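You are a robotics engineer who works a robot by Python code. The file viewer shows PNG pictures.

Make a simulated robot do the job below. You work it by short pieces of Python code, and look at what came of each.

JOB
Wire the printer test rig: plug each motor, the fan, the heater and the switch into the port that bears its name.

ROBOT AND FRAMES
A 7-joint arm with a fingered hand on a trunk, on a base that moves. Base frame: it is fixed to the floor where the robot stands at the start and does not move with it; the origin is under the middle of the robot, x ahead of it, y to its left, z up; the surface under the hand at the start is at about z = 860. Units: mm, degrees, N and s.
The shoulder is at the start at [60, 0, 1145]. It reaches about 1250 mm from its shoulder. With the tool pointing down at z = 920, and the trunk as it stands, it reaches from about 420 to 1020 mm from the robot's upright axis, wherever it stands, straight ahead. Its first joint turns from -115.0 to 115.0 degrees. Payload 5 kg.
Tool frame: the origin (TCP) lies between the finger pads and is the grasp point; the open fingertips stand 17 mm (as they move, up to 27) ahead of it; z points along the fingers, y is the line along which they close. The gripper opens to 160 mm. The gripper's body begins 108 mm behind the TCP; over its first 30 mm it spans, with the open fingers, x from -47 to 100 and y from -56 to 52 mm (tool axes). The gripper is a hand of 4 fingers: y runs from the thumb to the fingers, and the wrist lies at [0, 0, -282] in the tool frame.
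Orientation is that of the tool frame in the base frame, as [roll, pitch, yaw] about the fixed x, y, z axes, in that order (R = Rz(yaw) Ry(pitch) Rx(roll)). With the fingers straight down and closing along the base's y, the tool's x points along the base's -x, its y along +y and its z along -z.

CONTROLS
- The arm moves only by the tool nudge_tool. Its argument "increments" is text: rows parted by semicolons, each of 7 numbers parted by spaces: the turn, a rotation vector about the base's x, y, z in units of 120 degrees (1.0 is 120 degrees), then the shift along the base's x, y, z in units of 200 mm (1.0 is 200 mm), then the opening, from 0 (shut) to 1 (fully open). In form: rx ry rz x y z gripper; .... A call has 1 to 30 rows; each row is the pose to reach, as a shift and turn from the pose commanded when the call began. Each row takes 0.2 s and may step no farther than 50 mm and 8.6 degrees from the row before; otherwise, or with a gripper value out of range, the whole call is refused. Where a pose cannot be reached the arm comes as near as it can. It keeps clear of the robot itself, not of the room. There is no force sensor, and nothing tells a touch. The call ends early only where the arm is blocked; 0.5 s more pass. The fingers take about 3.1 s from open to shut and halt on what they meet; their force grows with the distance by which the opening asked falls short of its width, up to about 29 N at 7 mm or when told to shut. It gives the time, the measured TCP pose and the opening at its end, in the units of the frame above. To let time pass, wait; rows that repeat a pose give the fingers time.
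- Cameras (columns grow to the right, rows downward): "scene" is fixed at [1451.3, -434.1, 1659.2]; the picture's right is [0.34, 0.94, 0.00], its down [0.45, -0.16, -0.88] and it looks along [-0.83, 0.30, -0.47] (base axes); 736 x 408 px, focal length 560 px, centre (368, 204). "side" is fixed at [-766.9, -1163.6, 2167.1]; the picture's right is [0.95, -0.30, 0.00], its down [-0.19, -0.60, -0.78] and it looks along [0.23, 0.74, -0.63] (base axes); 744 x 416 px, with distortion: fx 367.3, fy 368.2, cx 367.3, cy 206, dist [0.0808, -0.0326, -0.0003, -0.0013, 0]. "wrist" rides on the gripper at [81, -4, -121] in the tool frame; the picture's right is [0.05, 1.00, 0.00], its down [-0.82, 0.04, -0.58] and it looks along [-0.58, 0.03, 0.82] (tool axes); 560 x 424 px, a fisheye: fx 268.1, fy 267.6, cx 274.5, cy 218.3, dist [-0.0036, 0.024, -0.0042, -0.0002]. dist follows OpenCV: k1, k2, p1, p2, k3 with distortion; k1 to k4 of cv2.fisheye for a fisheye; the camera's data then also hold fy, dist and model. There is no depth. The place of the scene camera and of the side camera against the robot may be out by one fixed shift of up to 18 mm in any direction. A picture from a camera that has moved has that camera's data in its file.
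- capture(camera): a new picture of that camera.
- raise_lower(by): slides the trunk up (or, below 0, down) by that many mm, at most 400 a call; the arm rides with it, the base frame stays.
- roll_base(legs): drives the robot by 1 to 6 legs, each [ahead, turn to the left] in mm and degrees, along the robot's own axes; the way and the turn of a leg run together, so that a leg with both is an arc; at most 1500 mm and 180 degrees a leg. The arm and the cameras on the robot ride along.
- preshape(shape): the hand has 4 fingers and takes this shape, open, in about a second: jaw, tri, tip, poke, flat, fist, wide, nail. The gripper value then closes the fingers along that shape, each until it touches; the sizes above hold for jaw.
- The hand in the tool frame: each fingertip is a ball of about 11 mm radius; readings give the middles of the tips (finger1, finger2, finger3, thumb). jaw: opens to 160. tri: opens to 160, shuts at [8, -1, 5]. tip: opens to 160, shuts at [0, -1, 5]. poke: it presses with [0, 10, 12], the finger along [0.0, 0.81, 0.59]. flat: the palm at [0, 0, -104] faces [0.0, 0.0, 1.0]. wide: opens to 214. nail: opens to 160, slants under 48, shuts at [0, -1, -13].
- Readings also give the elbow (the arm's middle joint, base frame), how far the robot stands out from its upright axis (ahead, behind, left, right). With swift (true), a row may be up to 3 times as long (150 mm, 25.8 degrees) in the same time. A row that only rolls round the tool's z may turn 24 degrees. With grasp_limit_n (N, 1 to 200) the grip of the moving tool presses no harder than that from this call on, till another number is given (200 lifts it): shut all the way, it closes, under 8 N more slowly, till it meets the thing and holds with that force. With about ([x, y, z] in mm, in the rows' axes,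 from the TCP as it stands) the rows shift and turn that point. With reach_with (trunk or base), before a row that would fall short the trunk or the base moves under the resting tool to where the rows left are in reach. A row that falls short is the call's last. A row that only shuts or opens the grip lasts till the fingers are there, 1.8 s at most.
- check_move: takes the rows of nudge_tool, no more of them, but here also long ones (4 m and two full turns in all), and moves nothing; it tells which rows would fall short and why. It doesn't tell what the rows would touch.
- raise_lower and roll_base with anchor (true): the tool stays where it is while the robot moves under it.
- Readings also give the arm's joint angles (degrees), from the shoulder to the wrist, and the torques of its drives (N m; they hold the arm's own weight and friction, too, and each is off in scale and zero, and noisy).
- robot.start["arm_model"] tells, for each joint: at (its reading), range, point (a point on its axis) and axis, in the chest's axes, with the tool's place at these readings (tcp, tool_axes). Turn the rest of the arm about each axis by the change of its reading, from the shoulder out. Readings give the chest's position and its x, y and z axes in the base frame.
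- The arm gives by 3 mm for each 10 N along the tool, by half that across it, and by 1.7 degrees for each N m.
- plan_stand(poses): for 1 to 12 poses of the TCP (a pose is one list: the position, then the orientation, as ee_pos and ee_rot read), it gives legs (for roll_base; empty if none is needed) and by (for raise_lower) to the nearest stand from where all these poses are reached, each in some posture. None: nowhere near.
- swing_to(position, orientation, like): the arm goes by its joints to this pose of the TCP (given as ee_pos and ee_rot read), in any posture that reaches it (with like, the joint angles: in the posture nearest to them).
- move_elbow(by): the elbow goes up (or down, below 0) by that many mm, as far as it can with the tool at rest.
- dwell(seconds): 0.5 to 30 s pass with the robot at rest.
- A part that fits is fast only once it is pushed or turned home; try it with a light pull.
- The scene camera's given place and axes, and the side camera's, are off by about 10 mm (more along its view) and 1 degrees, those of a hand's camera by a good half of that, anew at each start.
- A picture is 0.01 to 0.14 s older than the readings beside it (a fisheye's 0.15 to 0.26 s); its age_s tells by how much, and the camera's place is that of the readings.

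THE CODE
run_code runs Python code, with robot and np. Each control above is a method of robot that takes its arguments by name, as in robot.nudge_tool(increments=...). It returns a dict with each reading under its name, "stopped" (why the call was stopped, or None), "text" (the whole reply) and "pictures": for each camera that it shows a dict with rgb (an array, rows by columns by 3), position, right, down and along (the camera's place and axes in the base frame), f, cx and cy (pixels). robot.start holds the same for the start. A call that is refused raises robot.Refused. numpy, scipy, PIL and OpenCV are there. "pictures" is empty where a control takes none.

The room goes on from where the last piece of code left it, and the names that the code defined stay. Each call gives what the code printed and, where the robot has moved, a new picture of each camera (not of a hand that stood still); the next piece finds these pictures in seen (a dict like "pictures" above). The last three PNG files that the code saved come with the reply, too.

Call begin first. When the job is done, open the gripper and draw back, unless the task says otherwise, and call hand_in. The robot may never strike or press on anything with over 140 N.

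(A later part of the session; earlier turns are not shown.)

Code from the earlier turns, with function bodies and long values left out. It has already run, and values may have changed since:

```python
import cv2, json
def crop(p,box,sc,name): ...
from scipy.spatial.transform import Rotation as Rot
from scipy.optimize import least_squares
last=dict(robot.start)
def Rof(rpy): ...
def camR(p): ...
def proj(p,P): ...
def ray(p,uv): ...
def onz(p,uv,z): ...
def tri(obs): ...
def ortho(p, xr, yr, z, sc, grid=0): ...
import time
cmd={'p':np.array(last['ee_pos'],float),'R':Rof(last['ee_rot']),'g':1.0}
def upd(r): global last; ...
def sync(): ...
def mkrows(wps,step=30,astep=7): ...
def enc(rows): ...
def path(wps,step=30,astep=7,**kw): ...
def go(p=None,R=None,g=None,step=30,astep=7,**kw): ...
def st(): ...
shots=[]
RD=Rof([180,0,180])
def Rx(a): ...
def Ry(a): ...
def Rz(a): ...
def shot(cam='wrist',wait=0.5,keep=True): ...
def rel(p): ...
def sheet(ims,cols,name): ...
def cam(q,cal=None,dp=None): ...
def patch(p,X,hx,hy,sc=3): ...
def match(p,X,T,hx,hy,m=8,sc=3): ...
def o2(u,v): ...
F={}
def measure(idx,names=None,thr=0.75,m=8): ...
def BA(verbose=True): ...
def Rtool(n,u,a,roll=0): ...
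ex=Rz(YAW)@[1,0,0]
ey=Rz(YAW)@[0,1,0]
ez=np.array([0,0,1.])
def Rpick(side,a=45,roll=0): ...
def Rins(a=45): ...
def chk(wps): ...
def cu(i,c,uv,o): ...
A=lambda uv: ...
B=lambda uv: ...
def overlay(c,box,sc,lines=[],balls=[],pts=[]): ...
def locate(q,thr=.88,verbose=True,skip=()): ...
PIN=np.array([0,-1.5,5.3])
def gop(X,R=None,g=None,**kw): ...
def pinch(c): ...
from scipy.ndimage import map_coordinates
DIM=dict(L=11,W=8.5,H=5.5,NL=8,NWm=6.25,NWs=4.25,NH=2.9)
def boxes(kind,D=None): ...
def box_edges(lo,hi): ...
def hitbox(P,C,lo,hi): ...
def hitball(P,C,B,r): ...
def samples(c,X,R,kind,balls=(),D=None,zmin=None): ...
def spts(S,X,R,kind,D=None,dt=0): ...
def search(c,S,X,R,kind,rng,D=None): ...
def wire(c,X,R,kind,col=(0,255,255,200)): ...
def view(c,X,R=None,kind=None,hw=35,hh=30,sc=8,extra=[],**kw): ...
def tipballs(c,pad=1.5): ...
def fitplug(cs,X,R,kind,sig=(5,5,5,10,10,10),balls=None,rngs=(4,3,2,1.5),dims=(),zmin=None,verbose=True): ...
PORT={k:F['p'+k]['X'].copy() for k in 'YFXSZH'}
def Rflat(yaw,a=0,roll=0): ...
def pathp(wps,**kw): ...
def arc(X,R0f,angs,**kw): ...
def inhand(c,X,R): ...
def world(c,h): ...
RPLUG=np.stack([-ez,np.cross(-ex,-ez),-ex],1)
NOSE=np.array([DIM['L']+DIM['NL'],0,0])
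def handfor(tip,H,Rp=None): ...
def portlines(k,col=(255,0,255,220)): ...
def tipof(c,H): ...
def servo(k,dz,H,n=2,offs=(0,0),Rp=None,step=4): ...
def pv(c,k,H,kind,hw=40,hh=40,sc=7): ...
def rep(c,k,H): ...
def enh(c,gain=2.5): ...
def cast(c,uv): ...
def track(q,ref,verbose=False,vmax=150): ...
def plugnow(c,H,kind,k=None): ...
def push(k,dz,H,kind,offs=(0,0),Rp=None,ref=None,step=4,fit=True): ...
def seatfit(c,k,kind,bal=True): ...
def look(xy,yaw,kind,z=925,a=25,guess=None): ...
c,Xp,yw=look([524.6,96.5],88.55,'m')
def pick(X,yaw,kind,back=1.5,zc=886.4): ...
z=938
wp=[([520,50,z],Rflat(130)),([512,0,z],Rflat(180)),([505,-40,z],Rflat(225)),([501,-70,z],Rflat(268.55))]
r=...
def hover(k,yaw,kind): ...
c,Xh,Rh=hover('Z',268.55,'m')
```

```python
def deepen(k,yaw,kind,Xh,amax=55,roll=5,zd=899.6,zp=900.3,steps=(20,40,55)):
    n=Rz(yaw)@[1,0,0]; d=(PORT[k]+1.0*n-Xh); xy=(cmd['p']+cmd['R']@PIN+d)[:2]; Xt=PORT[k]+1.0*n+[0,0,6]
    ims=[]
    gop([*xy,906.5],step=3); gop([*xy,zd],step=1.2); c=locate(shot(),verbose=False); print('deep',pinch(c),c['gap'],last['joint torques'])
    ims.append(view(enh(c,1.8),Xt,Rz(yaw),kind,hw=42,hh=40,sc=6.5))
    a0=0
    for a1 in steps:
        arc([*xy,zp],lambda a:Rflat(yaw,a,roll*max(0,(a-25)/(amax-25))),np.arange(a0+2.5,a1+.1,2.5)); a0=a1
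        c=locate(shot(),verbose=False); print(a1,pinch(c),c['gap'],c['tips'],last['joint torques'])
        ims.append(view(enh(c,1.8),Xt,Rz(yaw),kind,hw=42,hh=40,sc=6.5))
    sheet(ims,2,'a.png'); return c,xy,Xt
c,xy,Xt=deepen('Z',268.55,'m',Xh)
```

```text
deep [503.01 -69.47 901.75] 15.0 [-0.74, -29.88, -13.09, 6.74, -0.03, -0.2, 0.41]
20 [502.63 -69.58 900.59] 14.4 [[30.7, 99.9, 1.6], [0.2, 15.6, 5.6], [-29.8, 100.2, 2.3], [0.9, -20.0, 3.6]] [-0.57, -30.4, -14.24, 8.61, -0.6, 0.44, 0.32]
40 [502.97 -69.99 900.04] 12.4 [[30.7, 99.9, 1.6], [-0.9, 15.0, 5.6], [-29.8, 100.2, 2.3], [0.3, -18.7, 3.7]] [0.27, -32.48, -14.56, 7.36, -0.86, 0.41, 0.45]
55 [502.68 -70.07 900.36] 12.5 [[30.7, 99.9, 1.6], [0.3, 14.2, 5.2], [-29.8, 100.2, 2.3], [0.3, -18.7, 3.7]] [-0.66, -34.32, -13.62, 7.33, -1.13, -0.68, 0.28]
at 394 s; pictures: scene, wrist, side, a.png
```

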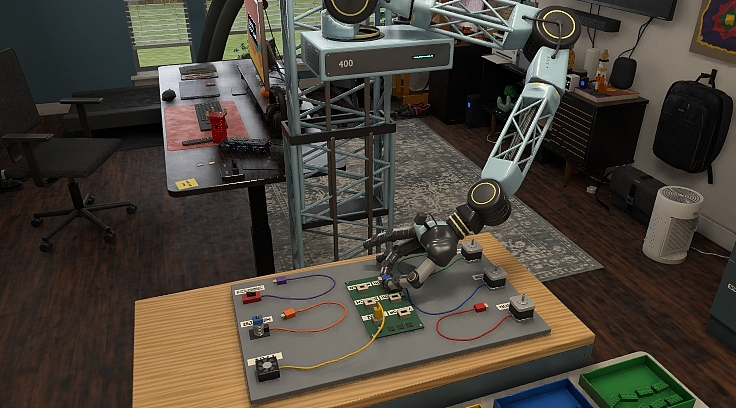

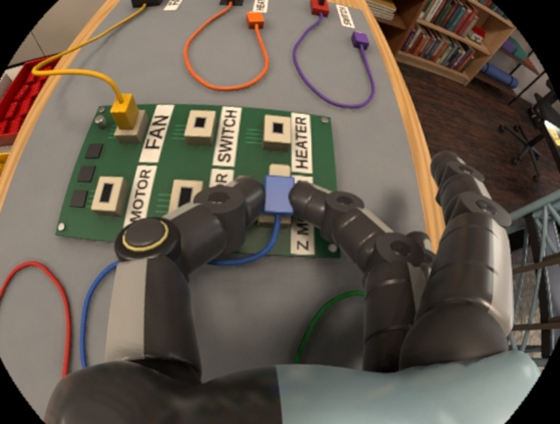

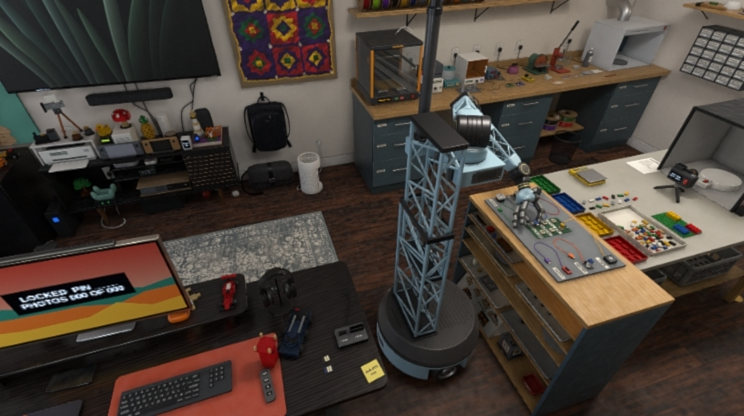

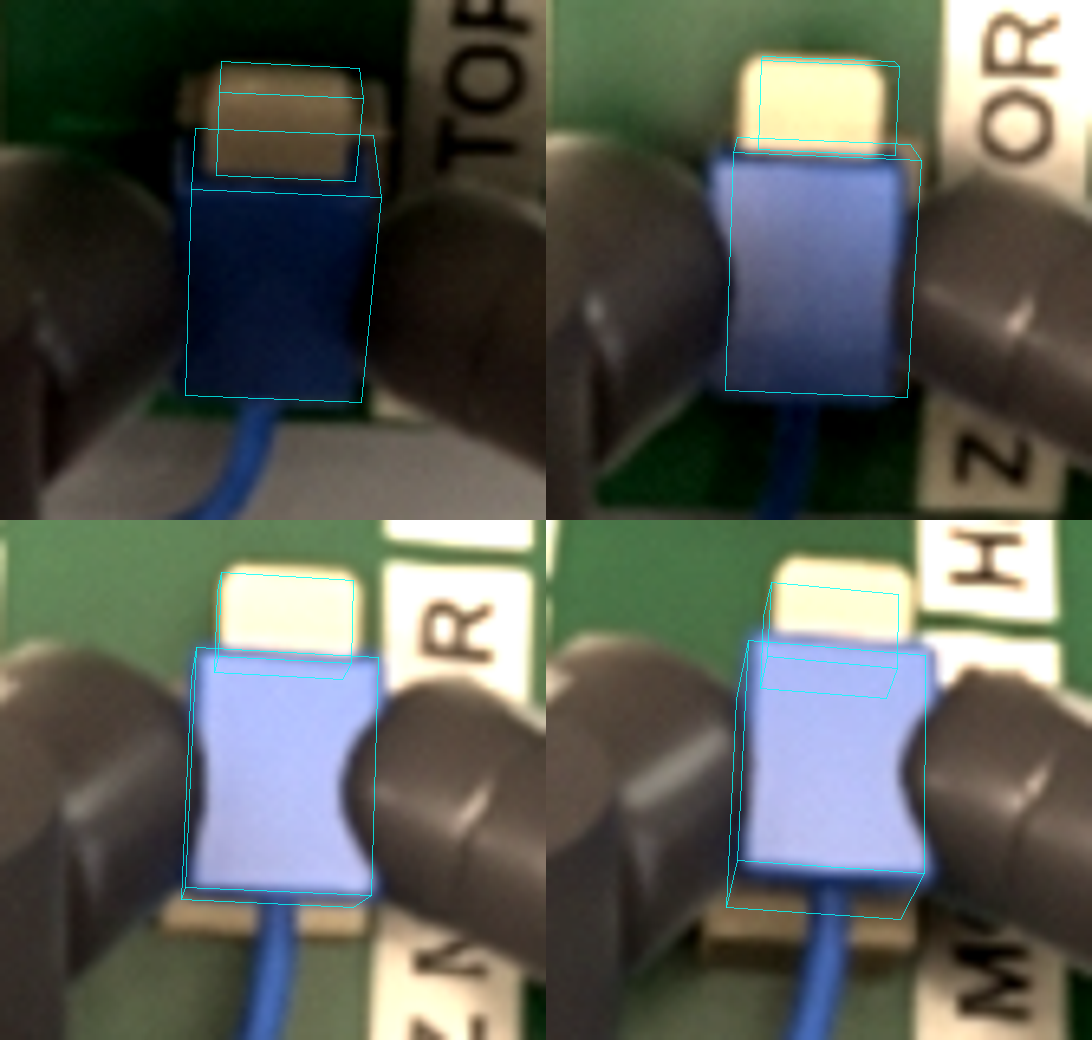

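```python
def pedfit(c,k,X,R,kind,sigz=.3,verbose=True):
    # free fit, then re-fit with the lowest contact tied to the port top
    X,R=fitplug([c],X,R,kind,sig=(3,3,2,6,12,8),balls=[tipballs(c,.5)],verbose=False)
    B=np.stack([ex,ey,ez],1)
    g=np.array([[a,b,-DIM['H']] for a in np.linspace(-DIM['L'],DIM['L'],43) for b in (-DIM['W'],DIM['W'])])
    for it in range(3):
        W=X+g@R.T; l=(W-PORT[k])@B; ins=(np.abs(l[:,1])<12)
        lo=l[ins,2].min()
        if verbose and it==0: print('free',X,Rot.from_matrix(R).as_euler('xyz',degrees=True),'low',lo)
        v=X-c['position']; X=X+v*(-lo/v[2])
        X,R=fitplug([c],X,R,kind,sig=(2,2,sigz,3,8,5),balls=[tipballs(c,.5)],rngs=(2,1.5),verbose=False)
    H=inhand(c,X,R); n=H[1][:,0]
    if verbose: print('ped',X,Rot.from_matrix(R).as_euler('xyz',degrees=True),'low',lo,'alpha',np.degrees(np.arctan2(n[2],n[0])),'skew',np.degrees(np.arcsin(n[1])),'pinch in plug',(PIN-H[0])@H[1])
    return X,R,H
X,R,H=pedfit(c,'Z',Xt+[0,0,2],Rz(268.55)@Ry(-10),'m')
sheet([view(c,X,hw=30,hh=36,sc=12),view(c,X,R,'m',hw=30,hh=36,sc=12)],2,'a.png')
```

```text
free [500.13 -71.25 901.56] [ -3.05  -9.24 -90.3 ] low 0.6711845353079298
ped [500.03 -71.63 900.88] [ -2.91  -9.14 -90.09] low 0.03042693060228885 alpha 45.571064533439724 skew -0.4366142401991716 pinch in plug [-1.63  2.65 -0.14]
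at 394 s; pictures: a.png
```

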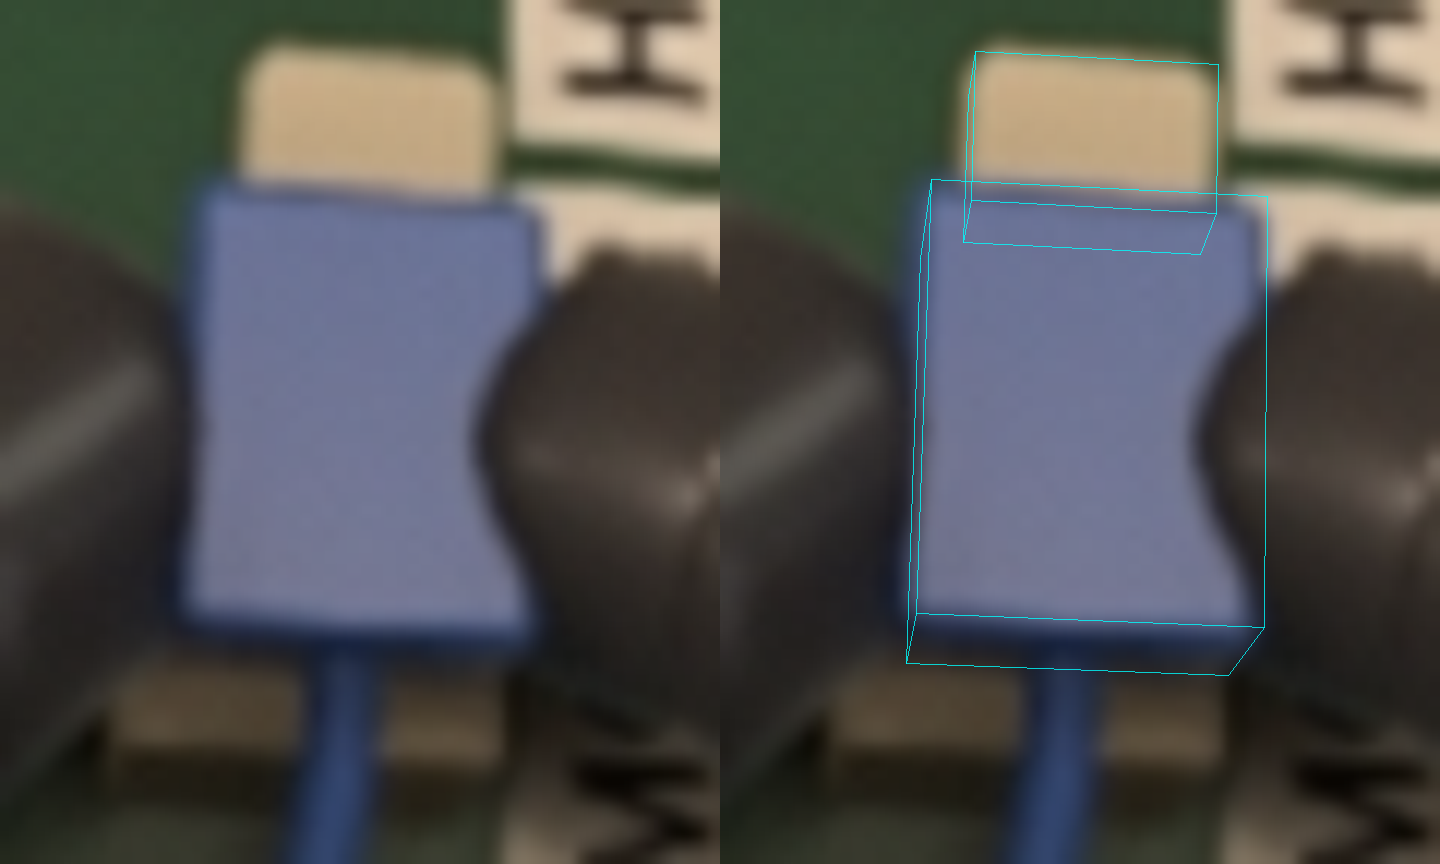

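```python
def lever(k,yaw,xy,fwd=16,zl=898.4,side=0):
    n=Rz(yaw)@[1,0,0]; p0=np.array([*xy,0.])+side*cmd['R'][:,1]*[1,1,0]
    gop(p0+[0,0,903.5],step=2); gop(p0+fwd*n+[0,0,903.5],step=4); c=locate(shot(),verbose=False); print('up',pinch(c),c['gap'])
    gop(p0+fwd*n+[0,0,zl],step=.8); c=locate(shot(wait=1),verbose=False); print('down',pinch(c),c['gap'],last['joint torques']); return c
c=lever('Z',268.55,xy,side=1.0)
X,R=world(c,H); X,R,H=pedfit(c,'Z',X,R@Ry(6),'m')
sheet([view(c,X,hw=30,hh=36,sc=12),view(c,X,R,'m',hw=30,hh=36,sc=12)],2,'a.png')
```

```text
up [500.93 -85.44 903.08] 10.4
down [500.99 -85.76 899.09] 10.5 [-0.58, -33.13, -12.61, 6.42, -0.7, -0.66, 0.3]
free [498.76 -86.98 900.38] [ -4.78  -3.54 -87.62] low 0.22256580124542324
ped [498.62 -87.01 900.23] [ -5.81  -3.13 -87.25] low 0.03335958982745524 alpha 51.30531944513126 skew -3.7957632097766743 pinch in plug [-1.19  2.52 -0.82]
at 399 s; pictures: scene, wrist, side, a.png
```

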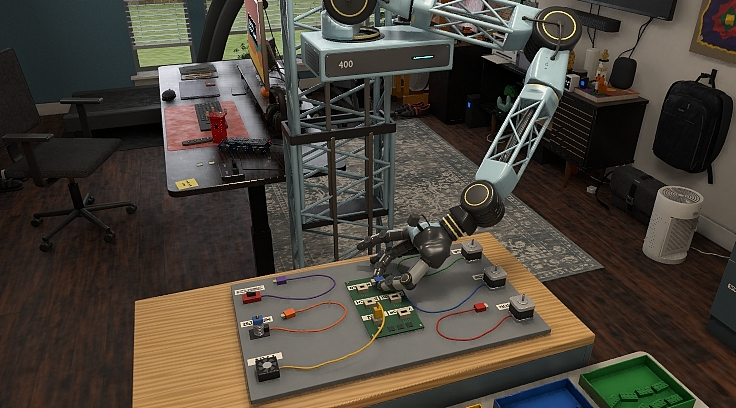

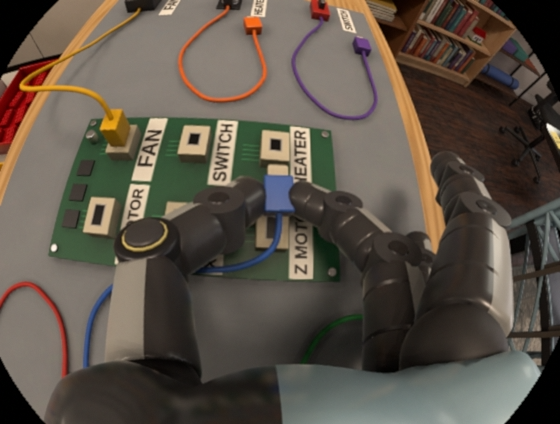

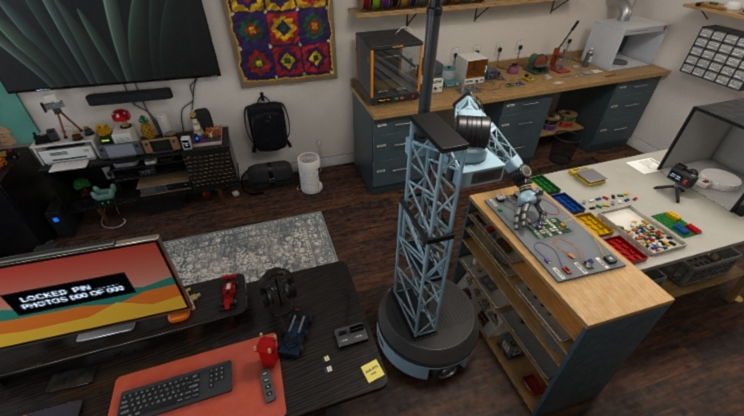

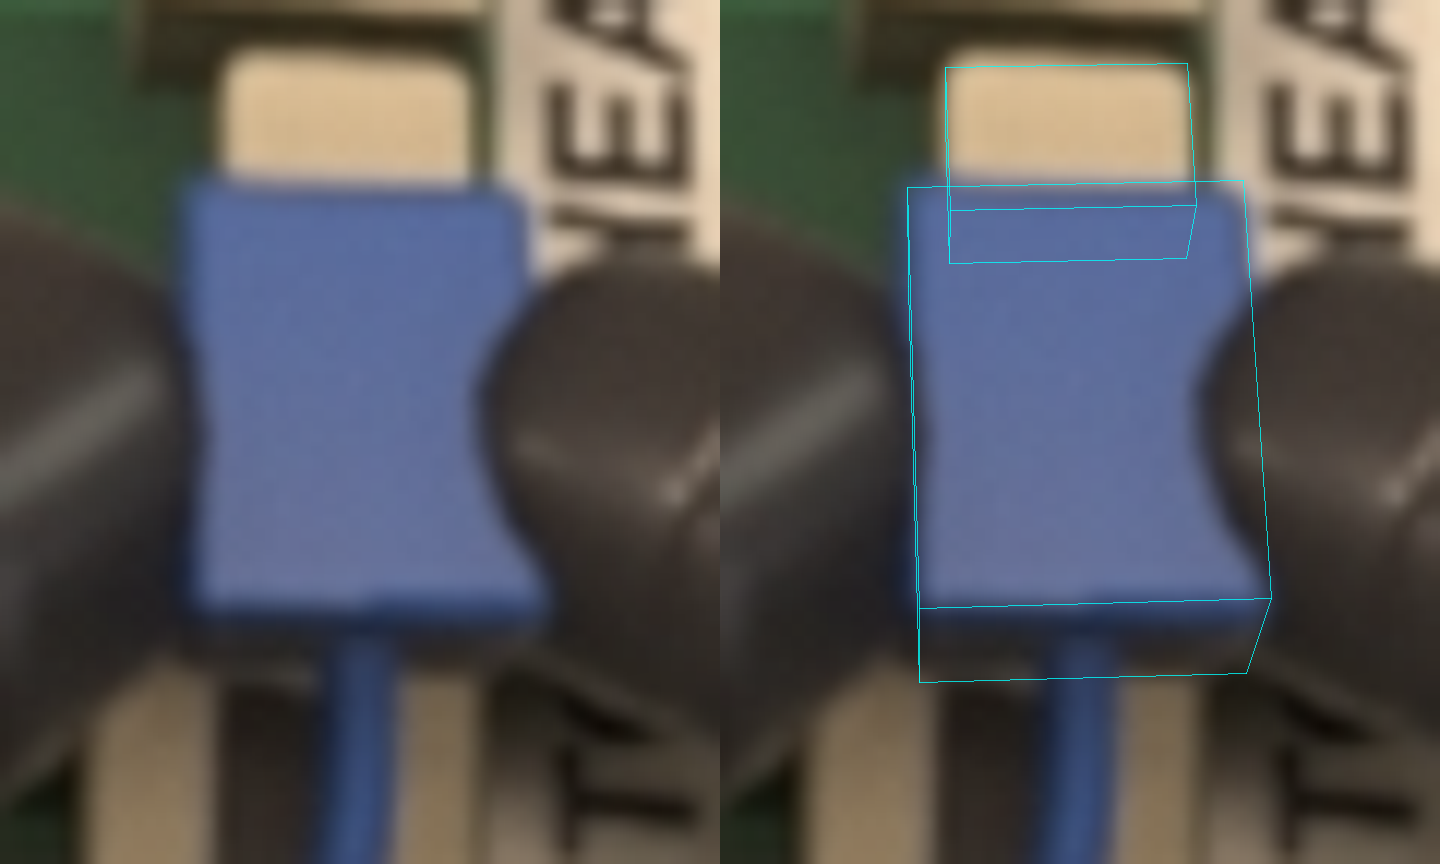

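```python
def refit(c,H,kind,sig=(1.5,1.5,.25,1.5,2,4),verbose=True):
    X,R=world(c,H); X,R=fitplug([c],X,R,kind,sig=sig,balls=[tipballs(c,.5)],rngs=(3,2,1.5),verbose=verbose); H=inhand(c,X,R); n=H[1][:,0]
    if verbose: print('alpha',np.degrees(np.arctan2(n[2],n[0])),'skew',np.degrees(np.arcsin(n[1])),'roll',np.degrees(np.arcsin(H[1][1,2])),'pinch in plug',(PIN-H[0])@H[1])
    return H
go(cmd['p']+[0,0,4],step=2); go(g=.04,grasp_limit_n=12); c=locate(shot(wait=1)); print(c['gap']); H=refit(c,H,'m')
i1=view(c,*world(c,H),'m',hw=30,hh=36,sc=9)
P,R=handfor(PORT['Y']+[0,0,25],H); print(P,R[:,2],R[:,1])
wp=[([501,-86,945],cmd['R']),([465,-105,948],Rflat(255,30)),([480,-85,950],Rflat(245,0)),([530,-70,950],R)]
r=robot.check_move(increments=enc([(np.array(X,float)-R_@PIN,R_,cmd['g']) for X,R_ in wp]+[(P,R,cmd['g'])])); print(r['text'].split('\n')[0])
if 'every row' in r['text']:
    pathp(wp,step=8,astep=5); go(P,R,step=8); st(); c=locate(shot()); H=refit(c,H,'m')
    sheet([i1,pv(enh(c,1.5),'Y',H,'m',hw=50,hh=54,sc=6)],2,'a.png')
```

```text
loc ['s1', 's3', 's4', 'lF', 'lS', 'pY', 'pS', 'pH'] dp [ 0.47 -0.11 -0.31  0.13  0.11  0.06] meas [ 1.07 -0.47  0.04] rms 0.10473701645074011
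11.4
fit [499.86 -86.3  903.16] d [-0.32  0.62  0.03  0.52 -3.07 -1.96] sd [0.18 0.27 0.25 1.11 1.2  1.13] med 0.1431175014505037 69
alpha 48.23142506565517 skew -1.8424767290898976 roll 0.23813065412856957 pinch in plug [-0.99  1.86 -0.82]
[608.38 -73.29 941.16] [ 0.67  0.01 -0.75] [0.02 1.   0.03]
would fall short: row 4, 5 (row 4: the arm would meet the robot's body; short by 7.0 mm and 11.0 degrees; another posture of the arm reaches the last pose; with reach_with the robot looks for a place from which the rows are in reach)
at 402 s; pictures: scene, wrist, side
```

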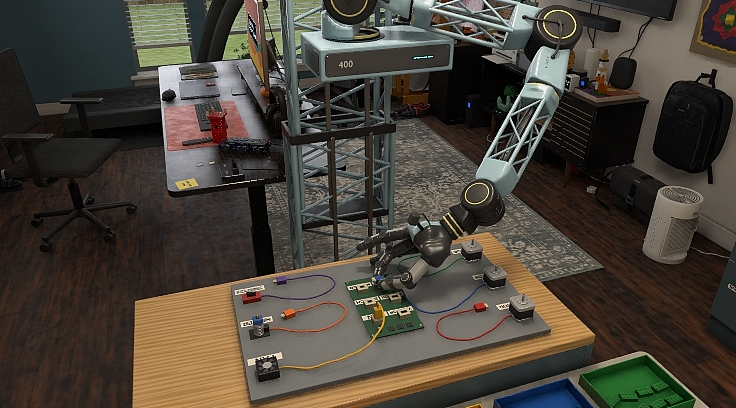

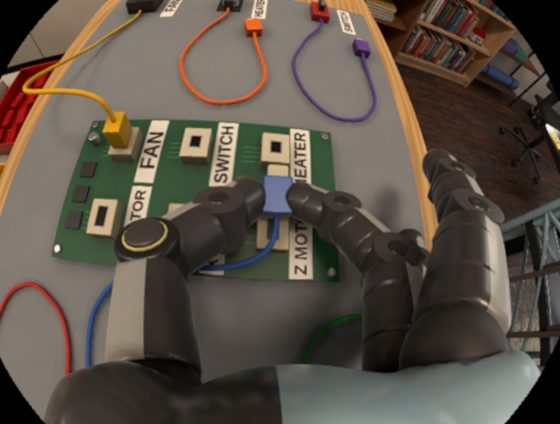

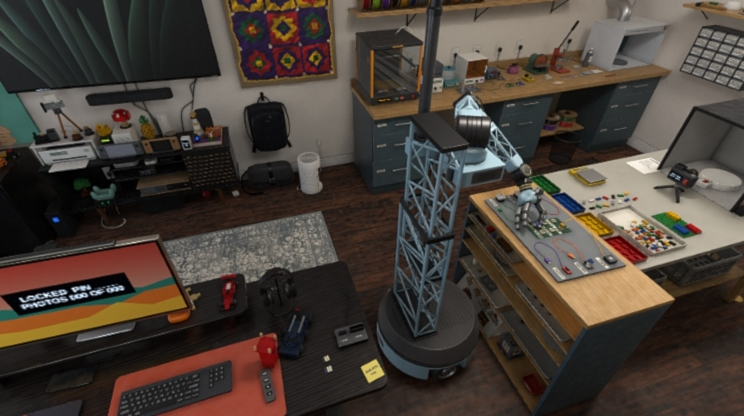

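```python
def chkp(wp,extra=[]):
    r=robot.check_move(increments=enc([(np.array(X,float)-R_@PIN,R_,cmd['g']) for X,R_ in wp]+[(P_,R_,cmd['g']) for P_,R_ in extra])); t=r['text'].split('\n')[0]; print(t); return 'every row' in t
pathp([([501,-86,945],cmd['R']),([465,-105,948],Rflat(255,30)),([480,-85,950],Rflat(245,0))],step=8,astep=5); st(); print(last['elbow'])
r=upd(robot.move_elbow(by=150)); st(); print(r['elbow'])
chkp([([530,-70,950],Rflat(215,-15)),([580,-70,950],R)],[(P,R)])
chkp([([530,-70,950],Rflat(215,-15)),([580,-70,950],R),([501,-70,950],R),([501,-70,904],R)])
```

```text
t 406.1 pos [478.2, -86.1, 956.3] rot [-179.8, -0.3, -115.0] err [-0.44 -1.73  1.  ] [-0.36 -0.05  0.  ] gap 11.4 q [18.1, 56.0, 6.8, 130.8, -138.5, 9.1, -30.4]
[482.2, -130.0, 1701.5]
t 406.6 pos [478.0, -86.1, 955.9] rot [-179.9, -0.1, -115.0] err [-0.64 -1.73  0.6 ] [-0.13 -0.05  0.  ] gap 11.4 q [18.5, 56.1, 7.1, 130.8, -138.7, 9.1, -30.4]
[475.8, -131.9, 1697.1]
would fall short: row 2, 3 (row 2: the arm would meet the robot's body; short by 7.0 mm and 6.0 degrees; another posture of the arm reaches the last pose; with reach_with the robot looks for a place from which the rows are in reach)
would fall short: row 2, 3, 4 (row 2: the arm would meet the robot's body; short by 7.0 mm and 6.0 degrees; another posture of the arm reaches the last pose; with reach_with the robot looks for a place from which the rows are in reach)
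at 407 s; pictures: scene, wrist, side
```

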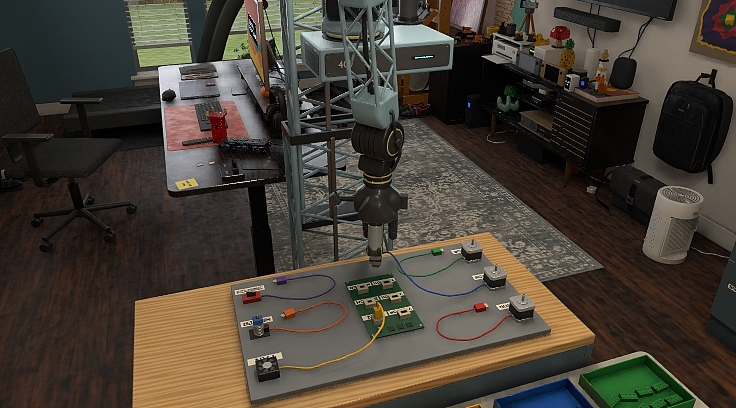

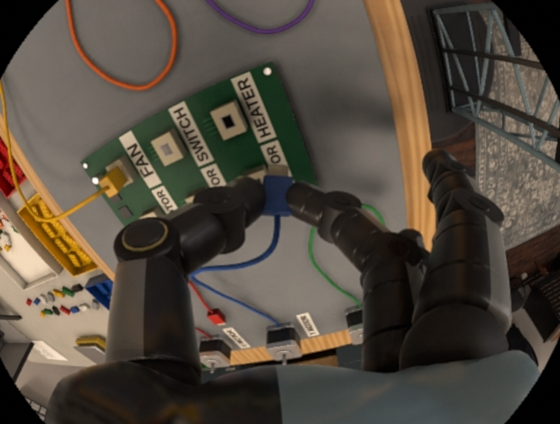

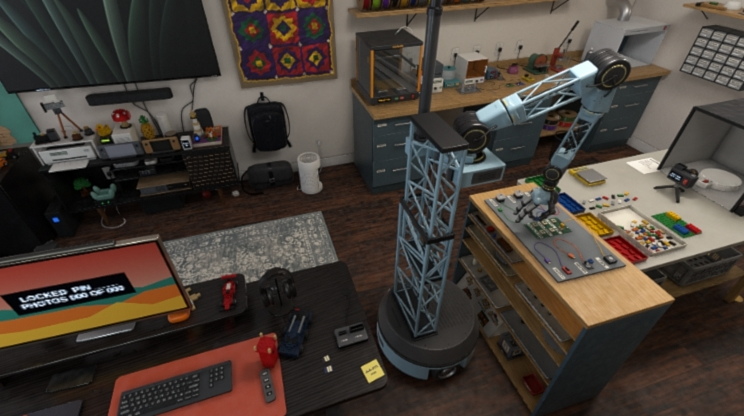

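```python
Xc=[500,-80,955]
def lean(R,lx,ly): return Ry(lx)@Rx(-ly)@R   # hand leans toward +x by lx, toward +y by ly
R0=Rflat(225,0)
wp=[(Xc,lean(R0,0,10)),(Xc,lean(R0,10,10)),(Xc,lean(R0,15,2))]
for w in wp:
    pathp([w],step=8,astep=3); st()
chkp([([530,-70,950],Rflat(205,-15)),([580,-70,950],R)],[(P,R)])
```

```text
t 408.5 pos [500.8, -77.2, 960.1] rot [-172.6, -7.2, -135.2] err [1.86 0.84 0.06] [-0.31 -0.1   0.27] gap 11.3 q [5.8, 55.8, 2.0, 129.3, -117.2, 13.3, -22.2]
t 409.9 pos [501.2, -77.8, 960.3] rot [-179.8, -14.4, -134.3] err [1.37 0.24 0.16] [-0.42 -0.01 -0.11] gap 11.3 q [-26.4, 64.5, -32.2, 122.5, -114.1, -21.9, -14.0]
t 411.2 pos [501.3, -79.6, 960.2] rot [170.7, -12.2, -133.8] err [ 0.96 -0.84 -0.16] [-0.23  0.14 -0.03] gap 11.3 q [-22.1, 65.4, -33.4, 118.6, -119.2, -33.0, -13.3]
every row is in reach
at 411 s; pictures: scene, wrist, side
```

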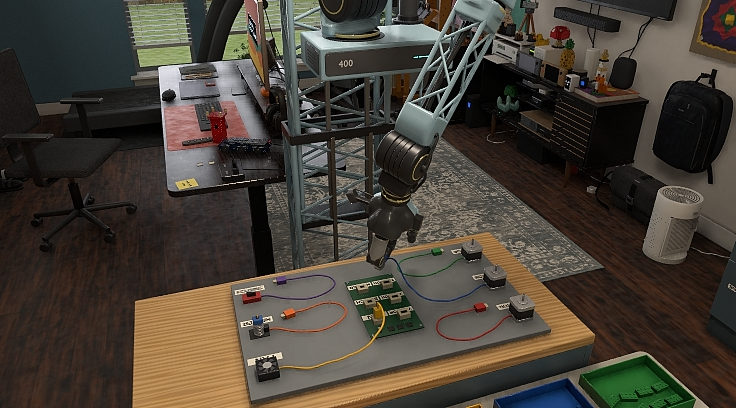

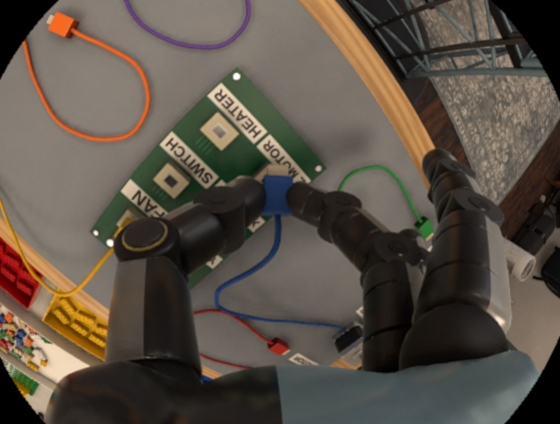

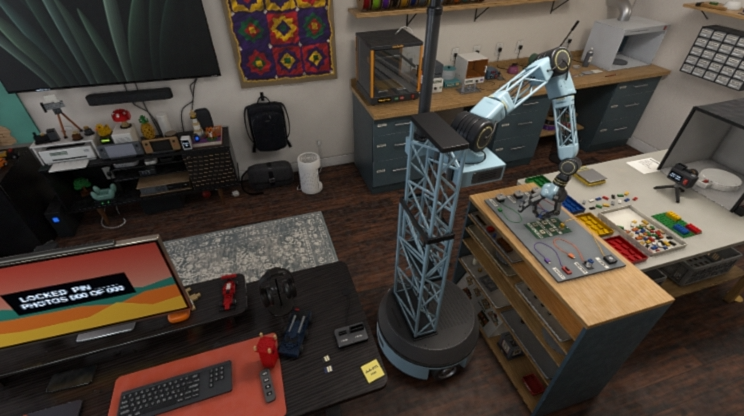

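```python
pathp([([530,-70,950],Rflat(205,-15)),([580,-70,950],R)],step=8,astep=5); go(P,R,step=8); st(); c=locate(shot()); print(c['gap']); H=refit(c,H,'m')
sheet([i1,view(enh(c,1.5),*world(c,H),'m',hw=30,hh=36,sc=9),pv(enh(c,1.5),'Y',H,'m',hw=45,hh=54,sc=6)],3,'a.png')
```

```text
t 416.1 pos [608.8, -74.8, 940.7] rot [177.9, 41.6, 177.2] err [ 0.42 -1.51 -0.46] [-0.27  0.16 -0.19] gap 11.2 q [-9.1, 71.6, -18.2, 130.9, -12.1, -64.7, -68.7]
loc ['s1'] dp [-0.31 -1.44 -1.32 -0.03  0.02 -0.01] meas [ 0.32 -1.61 -0.16] rms 0.014940970872555498
11.2
fit [610.74 -74.33 934.48] d [ 0.37  0.04  0.05 -0.05 -0.54 -0.25] sd [0.14 0.11 0.25 1.16 1.49 0.46] med 0.20729565264240166 67
alpha 47.6942360413623 skew -1.5876664514003693 roll 0.20177376418374646 pinch in plug [-1.37  1.82 -0.86]
at 417 s; pictures: scene, wrist, side, a.png
```

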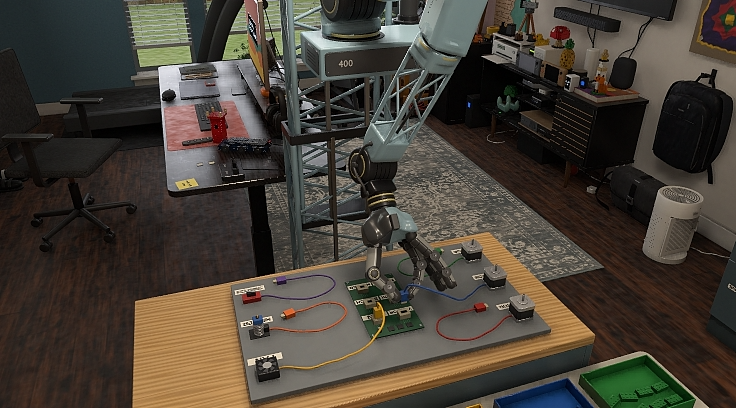

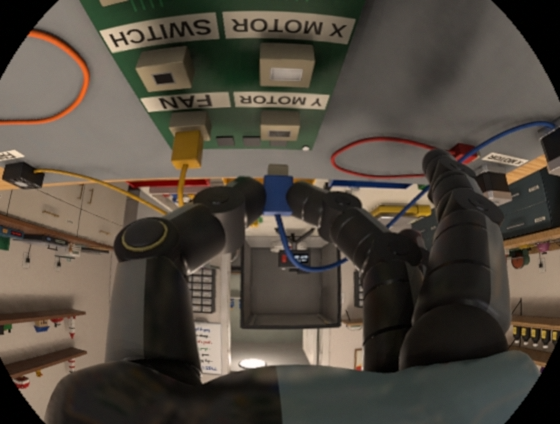

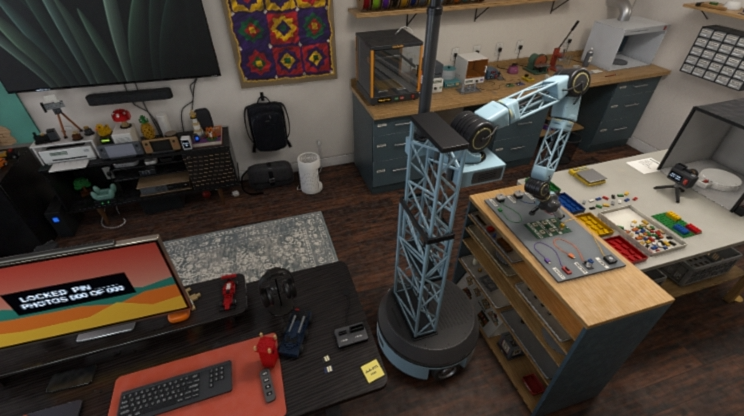

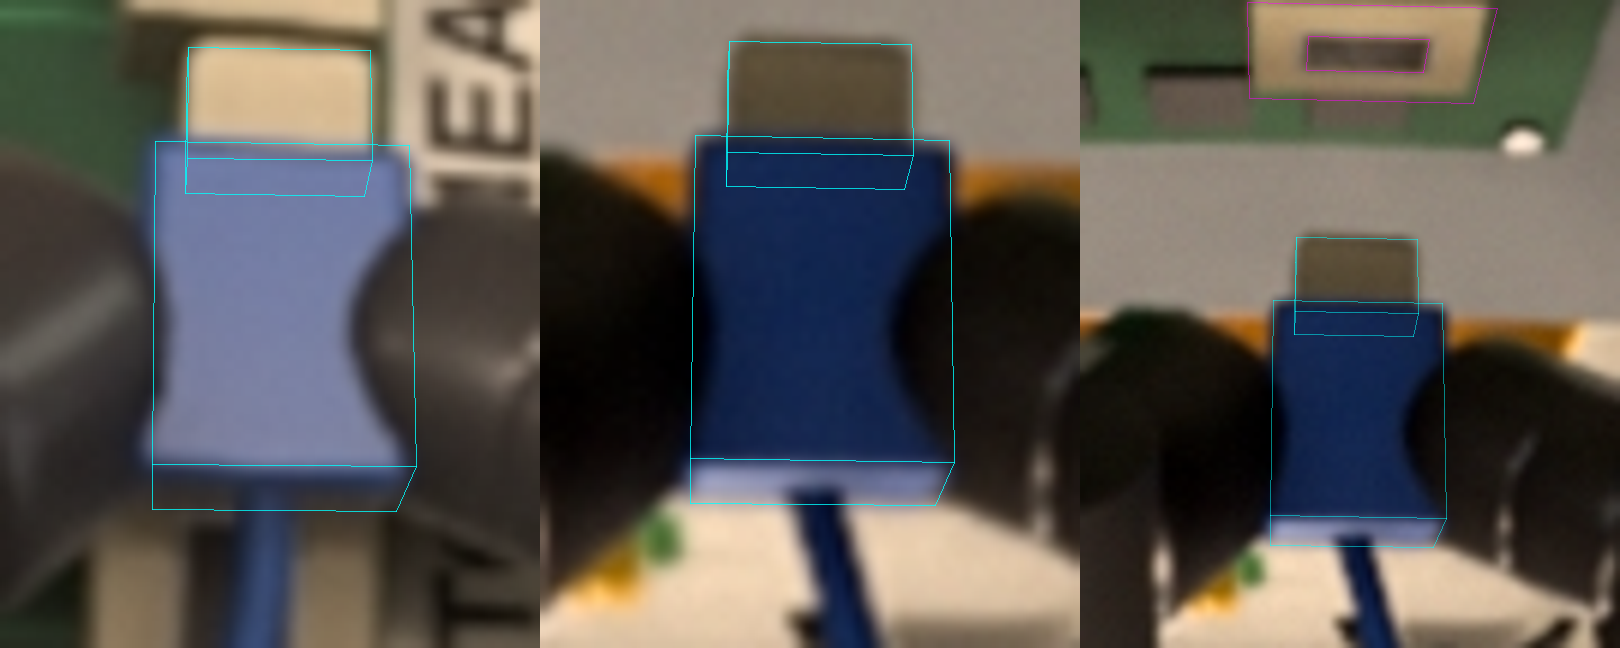

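```python
from scipy.ndimage import gaussian_filter
TX0,TY0,TS=445.,-165.,4
def tex(c,z):
    xs=TX0+np.arange(220*TS)/TS; ys=TY0+np.arange(130*TS)/TS; X,Y=np.meshgrid(xs,ys,indexing='ij')
    uv=proj(c,np.stack([X,Y,np.full_like(X,z)],-1)).astype(np.float32)
    return cv2.remap(cv2.cvtColor(c['rgb'],cv2.COLOR_RGB2GRAY).astype(np.float32),uv[...,0],uv[...,1],cv2.INTER_CUBIC)
TEXL=tex(cam(shots[1]),880.97); TEXP=tex(cam(shots[3]),892.87); TEXP2=tex(cam(shots[2]),892.87)
def rays(c,U,V):
    x=(U-c['cx'])/c['f'];y=(V-c['cy'])/c['fy'];td=np.hypot(x,y)+1e-9;th=td.copy();k=c['dist']
    for i in range(8): th=td/(1+k[0]*th**2+k[1]*th**4+k[2]*th**6+k[3]*th**8)
    return np.stack([x/td*np.sin(th),y/td*np.sin(th),np.cos(th)],-1)
UU,VV=np.meshgrid(np.arange(560.),np.arange(424.)); DC=rays(shots[0],UU,VV)
BB=np.stack([ex,ey,ez],1); PLUGGED=['F']
def occl(C,D,lo,hi,tmax):
    with np.errstate(divide='ignore',invalid='ignore'): t1=(lo-C)/D;t2=(hi-C)/D
    tn=np.minimum(t1,t2).max(-1);tf=np.maximum(t1,t2).min(-1); return (tf>tn)&(tn<tmax)&(tf>0)
HANDM=np.zeros((424,560),np.uint8)
cv2.fillPoly(HANDM,[np.array([(0,424),(0,330),(80,330),(80,225),(180,180),(215,168),(255,170),(258,155),(298,155),(300,175),(400,195),(405,150),(430,140),(520,165),(525,330),(560,330),(560,424)])],1)
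def align(q,dp0=None,verbose=True,sig=(1.5,.25)):
    q['dp']=np.zeros(6) if dp0 is None else np.array(dp0,float); I=cv2.cvtColor(q['rgb'],cv2.COLOR_RGB2GRAY).astype(float)
    for blur in (2.0,1.0,0):
        c=cam(q);D=DC@camR(c);C=c['position'];Ib=gaussian_filter(I,blur) if blur else I; sets=[]
        ok=(D[...,2]<-.15)&(HANDM==0)&(VV>3)&(np.hypot(UU-c['cx'],VV-c['cy'])<285)
        t=(880.97-C[2])/np.minimum(D[...,2],-1e-3); W=C+D*t[...,None]
        for k in 'YFXSZH':
            l=(W-F['l'+k]['X'])@BB; m=ok&(np.abs(l[...,0])<9)&(np.abs(l[...,1])<28.5); idx=np.nonzero(m)
            if len(idx[0])<150: continue
            Dl=D[idx]@BB; keep=np.ones(len(Dl),bool)
            for j,Pp in PORT.items():
                o=(C-Pp)@BB; keep&=~occl(o,Dl,np.array([-11,-13.5,-12]),np.array([11,13.5,1.]),t[idx]+1)
                if j in PLUGGED: keep&=~occl(o,Dl,np.array([-8,-10,0]),np.array([8,10,26.]),t[idx]+1)
                # what the port hid in the reference view
                Cr=cam(shots[1])['position'];Dr=(W[idx]-Cr)@BB; keep&=~occl((Cr-Pp)@BB,Dr,np.array([-11,-13.5,-12]),np.array([11,13.5,1.]),1.01)
            idx=(idx[0][keep],idx[1][keep])
            if len(idx[0])<150: continue
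            dist=t[idx].mean();sn=-D[idx][:,2].mean();mm=dist/268
            sb=np.hypot(.9,blur); sx=np.sqrt(max(.01,(sb*mm/sn)**2-.55**2)); sy=np.sqrt(max(.01,(sb*mm)**2-.55**2))
            hd=D[idx][:,:2].mean(0); 
            if abs(hd[1])>abs(hd[0]): sx,sy=sy,sx
            sets.append((k,DC[idx],Ib[idx],gaussian_filter(TEXL,(sx*TS,sy*TS))))
        def parts(d):
            c=cam(q,None,d);M=camR(c);C=c['position'];out=[]
            for k,dc,iv,T in sets:
                D=dc@M;W=C+D*((880.97-C[2])/D[:,2])[:,None]; tv=map_coordinates(T,[(W[:,0]-TX0)*TS,(W[:,1]-TY0)*TS],order=1,mode='nearest')
                y=W[:,1]-W[:,1].mean();A=np.stack([tv,np.ones_like(tv),tv*y/30,y/30],1); co=np.linalg.lstsq(A,iv,rcond=None)[0]; out.append((A@co-iv)/iv.std())
            return out
        def res(d):
            e=np.concatenate(parts(d))/.3; return np.concatenate([d[:3]/sig[0],d[3:]/sig[1],.4*np.sign(e)*np.sqrt(np.log1p(e*e))])
        sol=least_squares(res,q['dp'],diff_step=None,x_scale=[1,1,1,.3,.3,.3],max_nfev=25); q['dp']=sol.x
    if verbose: print('align',q['dp'],[(s_[0],len(s_[2]),round(float(e.std()),2)) for s_,e in zip(sets,parts(q['dp']))],'meas',q['tp']-q['cp'])
    return cam(q)
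t0=time.time()
for i in (7,14):
    old=shots[i]['dp'].copy(); align(shots[i]); print('  BA',old); shots[i]['dp']=old
c=align(shots[-1]); print(time.time()-t0)
view(enh(c,1.5),PORT['Y']+[-20,-20,0],hw=90,hh=60,sc=7,extra=sum([portlines(k) for k in 'YFXS'],[])).save('a.png')
```

```text
align [ 0.17 -0.18  0.06 -0.25 -0.16 -0.  ] [('Y', 1499, 0.29), ('F', 1509, 0.24), ('X', 2768, 0.43), ('S', 2881, 0.32)] meas [ 0.4 -0.8  0.5]
  BA [ 0.31 -0.52  0.23 -0.08 -0.02 -0.05]
align [-0.13 -0.   -0.28 -0.    0.14 -0.13] [('Y', 324, 0.48), ('F', 371, 0.41), ('X', 1283, 0.38), ('S', 1309, 0.38), ('Z', 2553, 0.5), ('H', 2656, 0.28)] meas [ 0.4  0.5 -1.1]
  BA [-0.19 -0.04 -0.54  0.01  0.02 -0.13]
align [-1.02 -0.92 -0.11 -0.04  0.02 -0.  ] [('Y', 1762, 0.56), ('F', 1577, 0.39), ('X', 4116, 0.46), ('S', 3549, 0.33)] meas [ 0.32 -1.61 -0.16]
7.008666753768921
at 417 s; pictures: a.png
```

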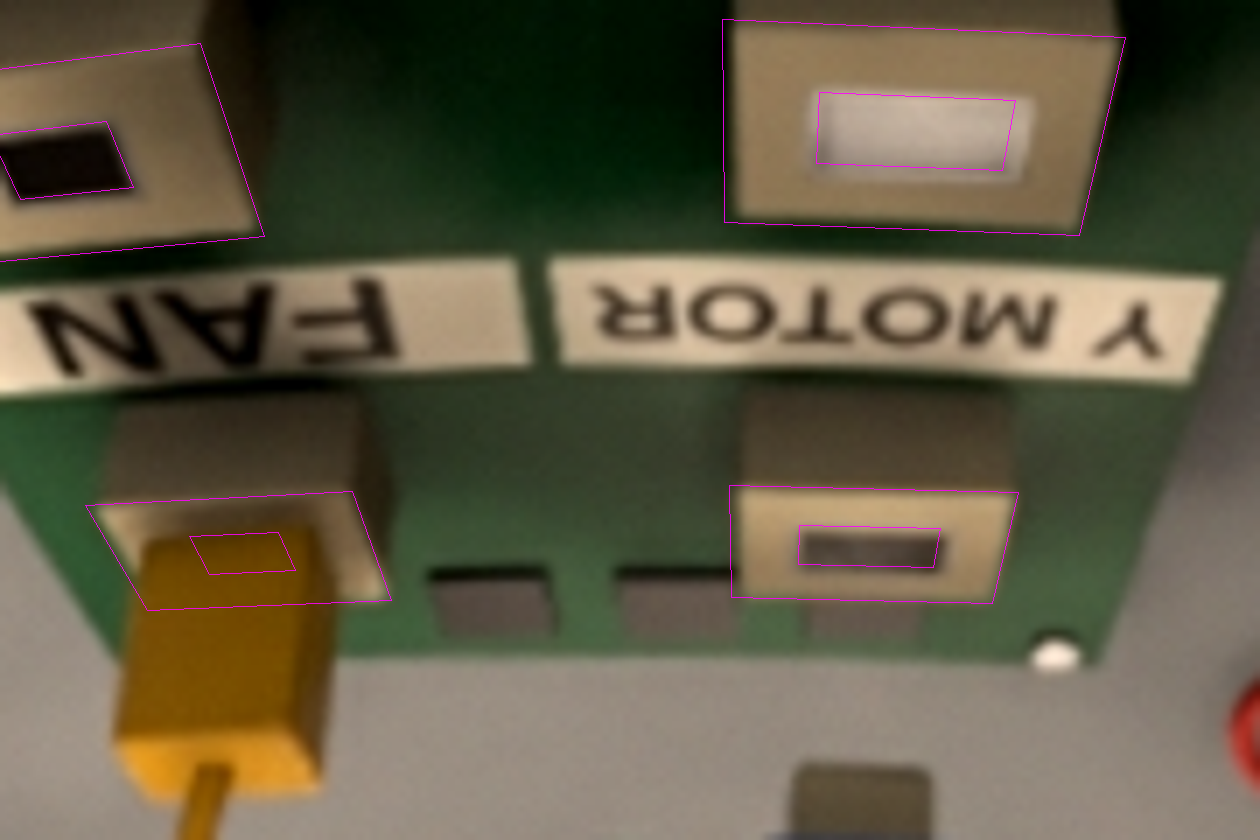

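```python
def servo2(k,dz,H,n=3,offs=(0,0),step=5):
    T=PORT[k]+[0,0,dz]+ex*offs[0]+ey*offs[1]; P,R=handfor(T,H); go(P+servo.corr,R,step=step); c=align(shot(),-np.r_[servo.corr,0,0,0],verbose=False)
    for i in range(n-1):
        e=T-tipof(c,H)
        if np.abs(e).max()<.2: break
        servo.corr=servo.corr+e; go(P+servo.corr,R); c=align(shot(),c['dp'],verbose=False)
    e=tipof(c,H)-PORT[k]; print('tip rel',np.array([e@ex,e@ey,e[2]]),'dp',c['dp'],'corr',servo.corr,last['joint torques'][1:4]); return c
def push(k,dz,H,kind,offs=(0,0),step=4,dp0=None):
    T=PORT[k]+[0,0,dz]+ex*offs[0]+ey*offs[1]; P,R=handfor(T,H); go(P+servo.corr,R,step=step)
    prev=shots[-1]['dp']; c=align(shot(),prev,verbose=False,sig=(4,.3)); e=tipof(c,H)-PORT[k]
    s='dz %.1f rigid tip %s defl %s gap %.1f tq %s'%(dz,np.array([e@ex,e@ey,e[2]]),c['dp'][:3]+servo.corr,c['gap'],last['joint torques'][1:4])
    X,R=world(c,H)
    X,R=fitplug([c],X,R,kind,sig=(3,1.5,.4,2,3,4),balls=[tipballs(c,.5)],zmin=893.5,rngs=(4,3,2,1.5),verbose=False); e=X+R@NOSE-PORT[k]
    s+=' | fit tip %s ang %s'%(np.array([e@ex,e@ey,e[2]]),np.degrees(Rot.from_matrix(RPLUG.T@R).as_rotvec()))
    print(s)
    return c,view(enh(c,2.2),X+R@[10,0,0],hw=36,hh=36,sc=7.5,extra=wire(c,X,R,kind,(0,255,255,90))+portlines(k,(255,0,255,90)))
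servo.corr=-c['dp'][:3]
OF=(0.1,0.1)
c=servo2('Y',2.5,H,offs=OF); ims=[pv(enh(c,2.2),'Y',H,'m',hw=36,hh=36,sc=7.5)]
for dz in [0.5,-1.5,-3.5]:
    c,im=push('Y',dz,H,'m',OF); ims.append(im)
sheet(ims,2,'a.png')
```

```text
tip rel [0.07 0.09 2.51] dp [-0.48 -1.21  0.23  0.04  0.13  0.01] corr [ 0.5   1.17 -0.22] [-35.99, -5.15, 3.99]
dz 0.5 rigid tip [0.13 0.1  0.58] defl [ 0.1  -0.01  0.09] gap 11.2 tq [-36.26, -4.58, 3.8] | fit tip [-0.61 -0.1   0.57] ang [ 1.38 -2.16 -0.25]
dz -1.5 rigid tip [ 0.38  0.12 -1.11] defl [0.36 0.04 0.4 ] gap 11.2 tq [-34.44, -4.3, 4.26] | fit tip [ 0.23  0.02 -0.86] ang [ 1.78 -0.57 -0.93]
dz -3.5 rigid tip [ 0.52  0.02 -2.35] defl [ 0.5  -0.04  1.16] gap 11.1 tq [-32.8, -3.9, 5.66] | fit tip [ 0.07 -0.06 -1.69] ang [-0.77 -1.69  0.56]
at 422 s; pictures: scene, wrist, side, a.png
```

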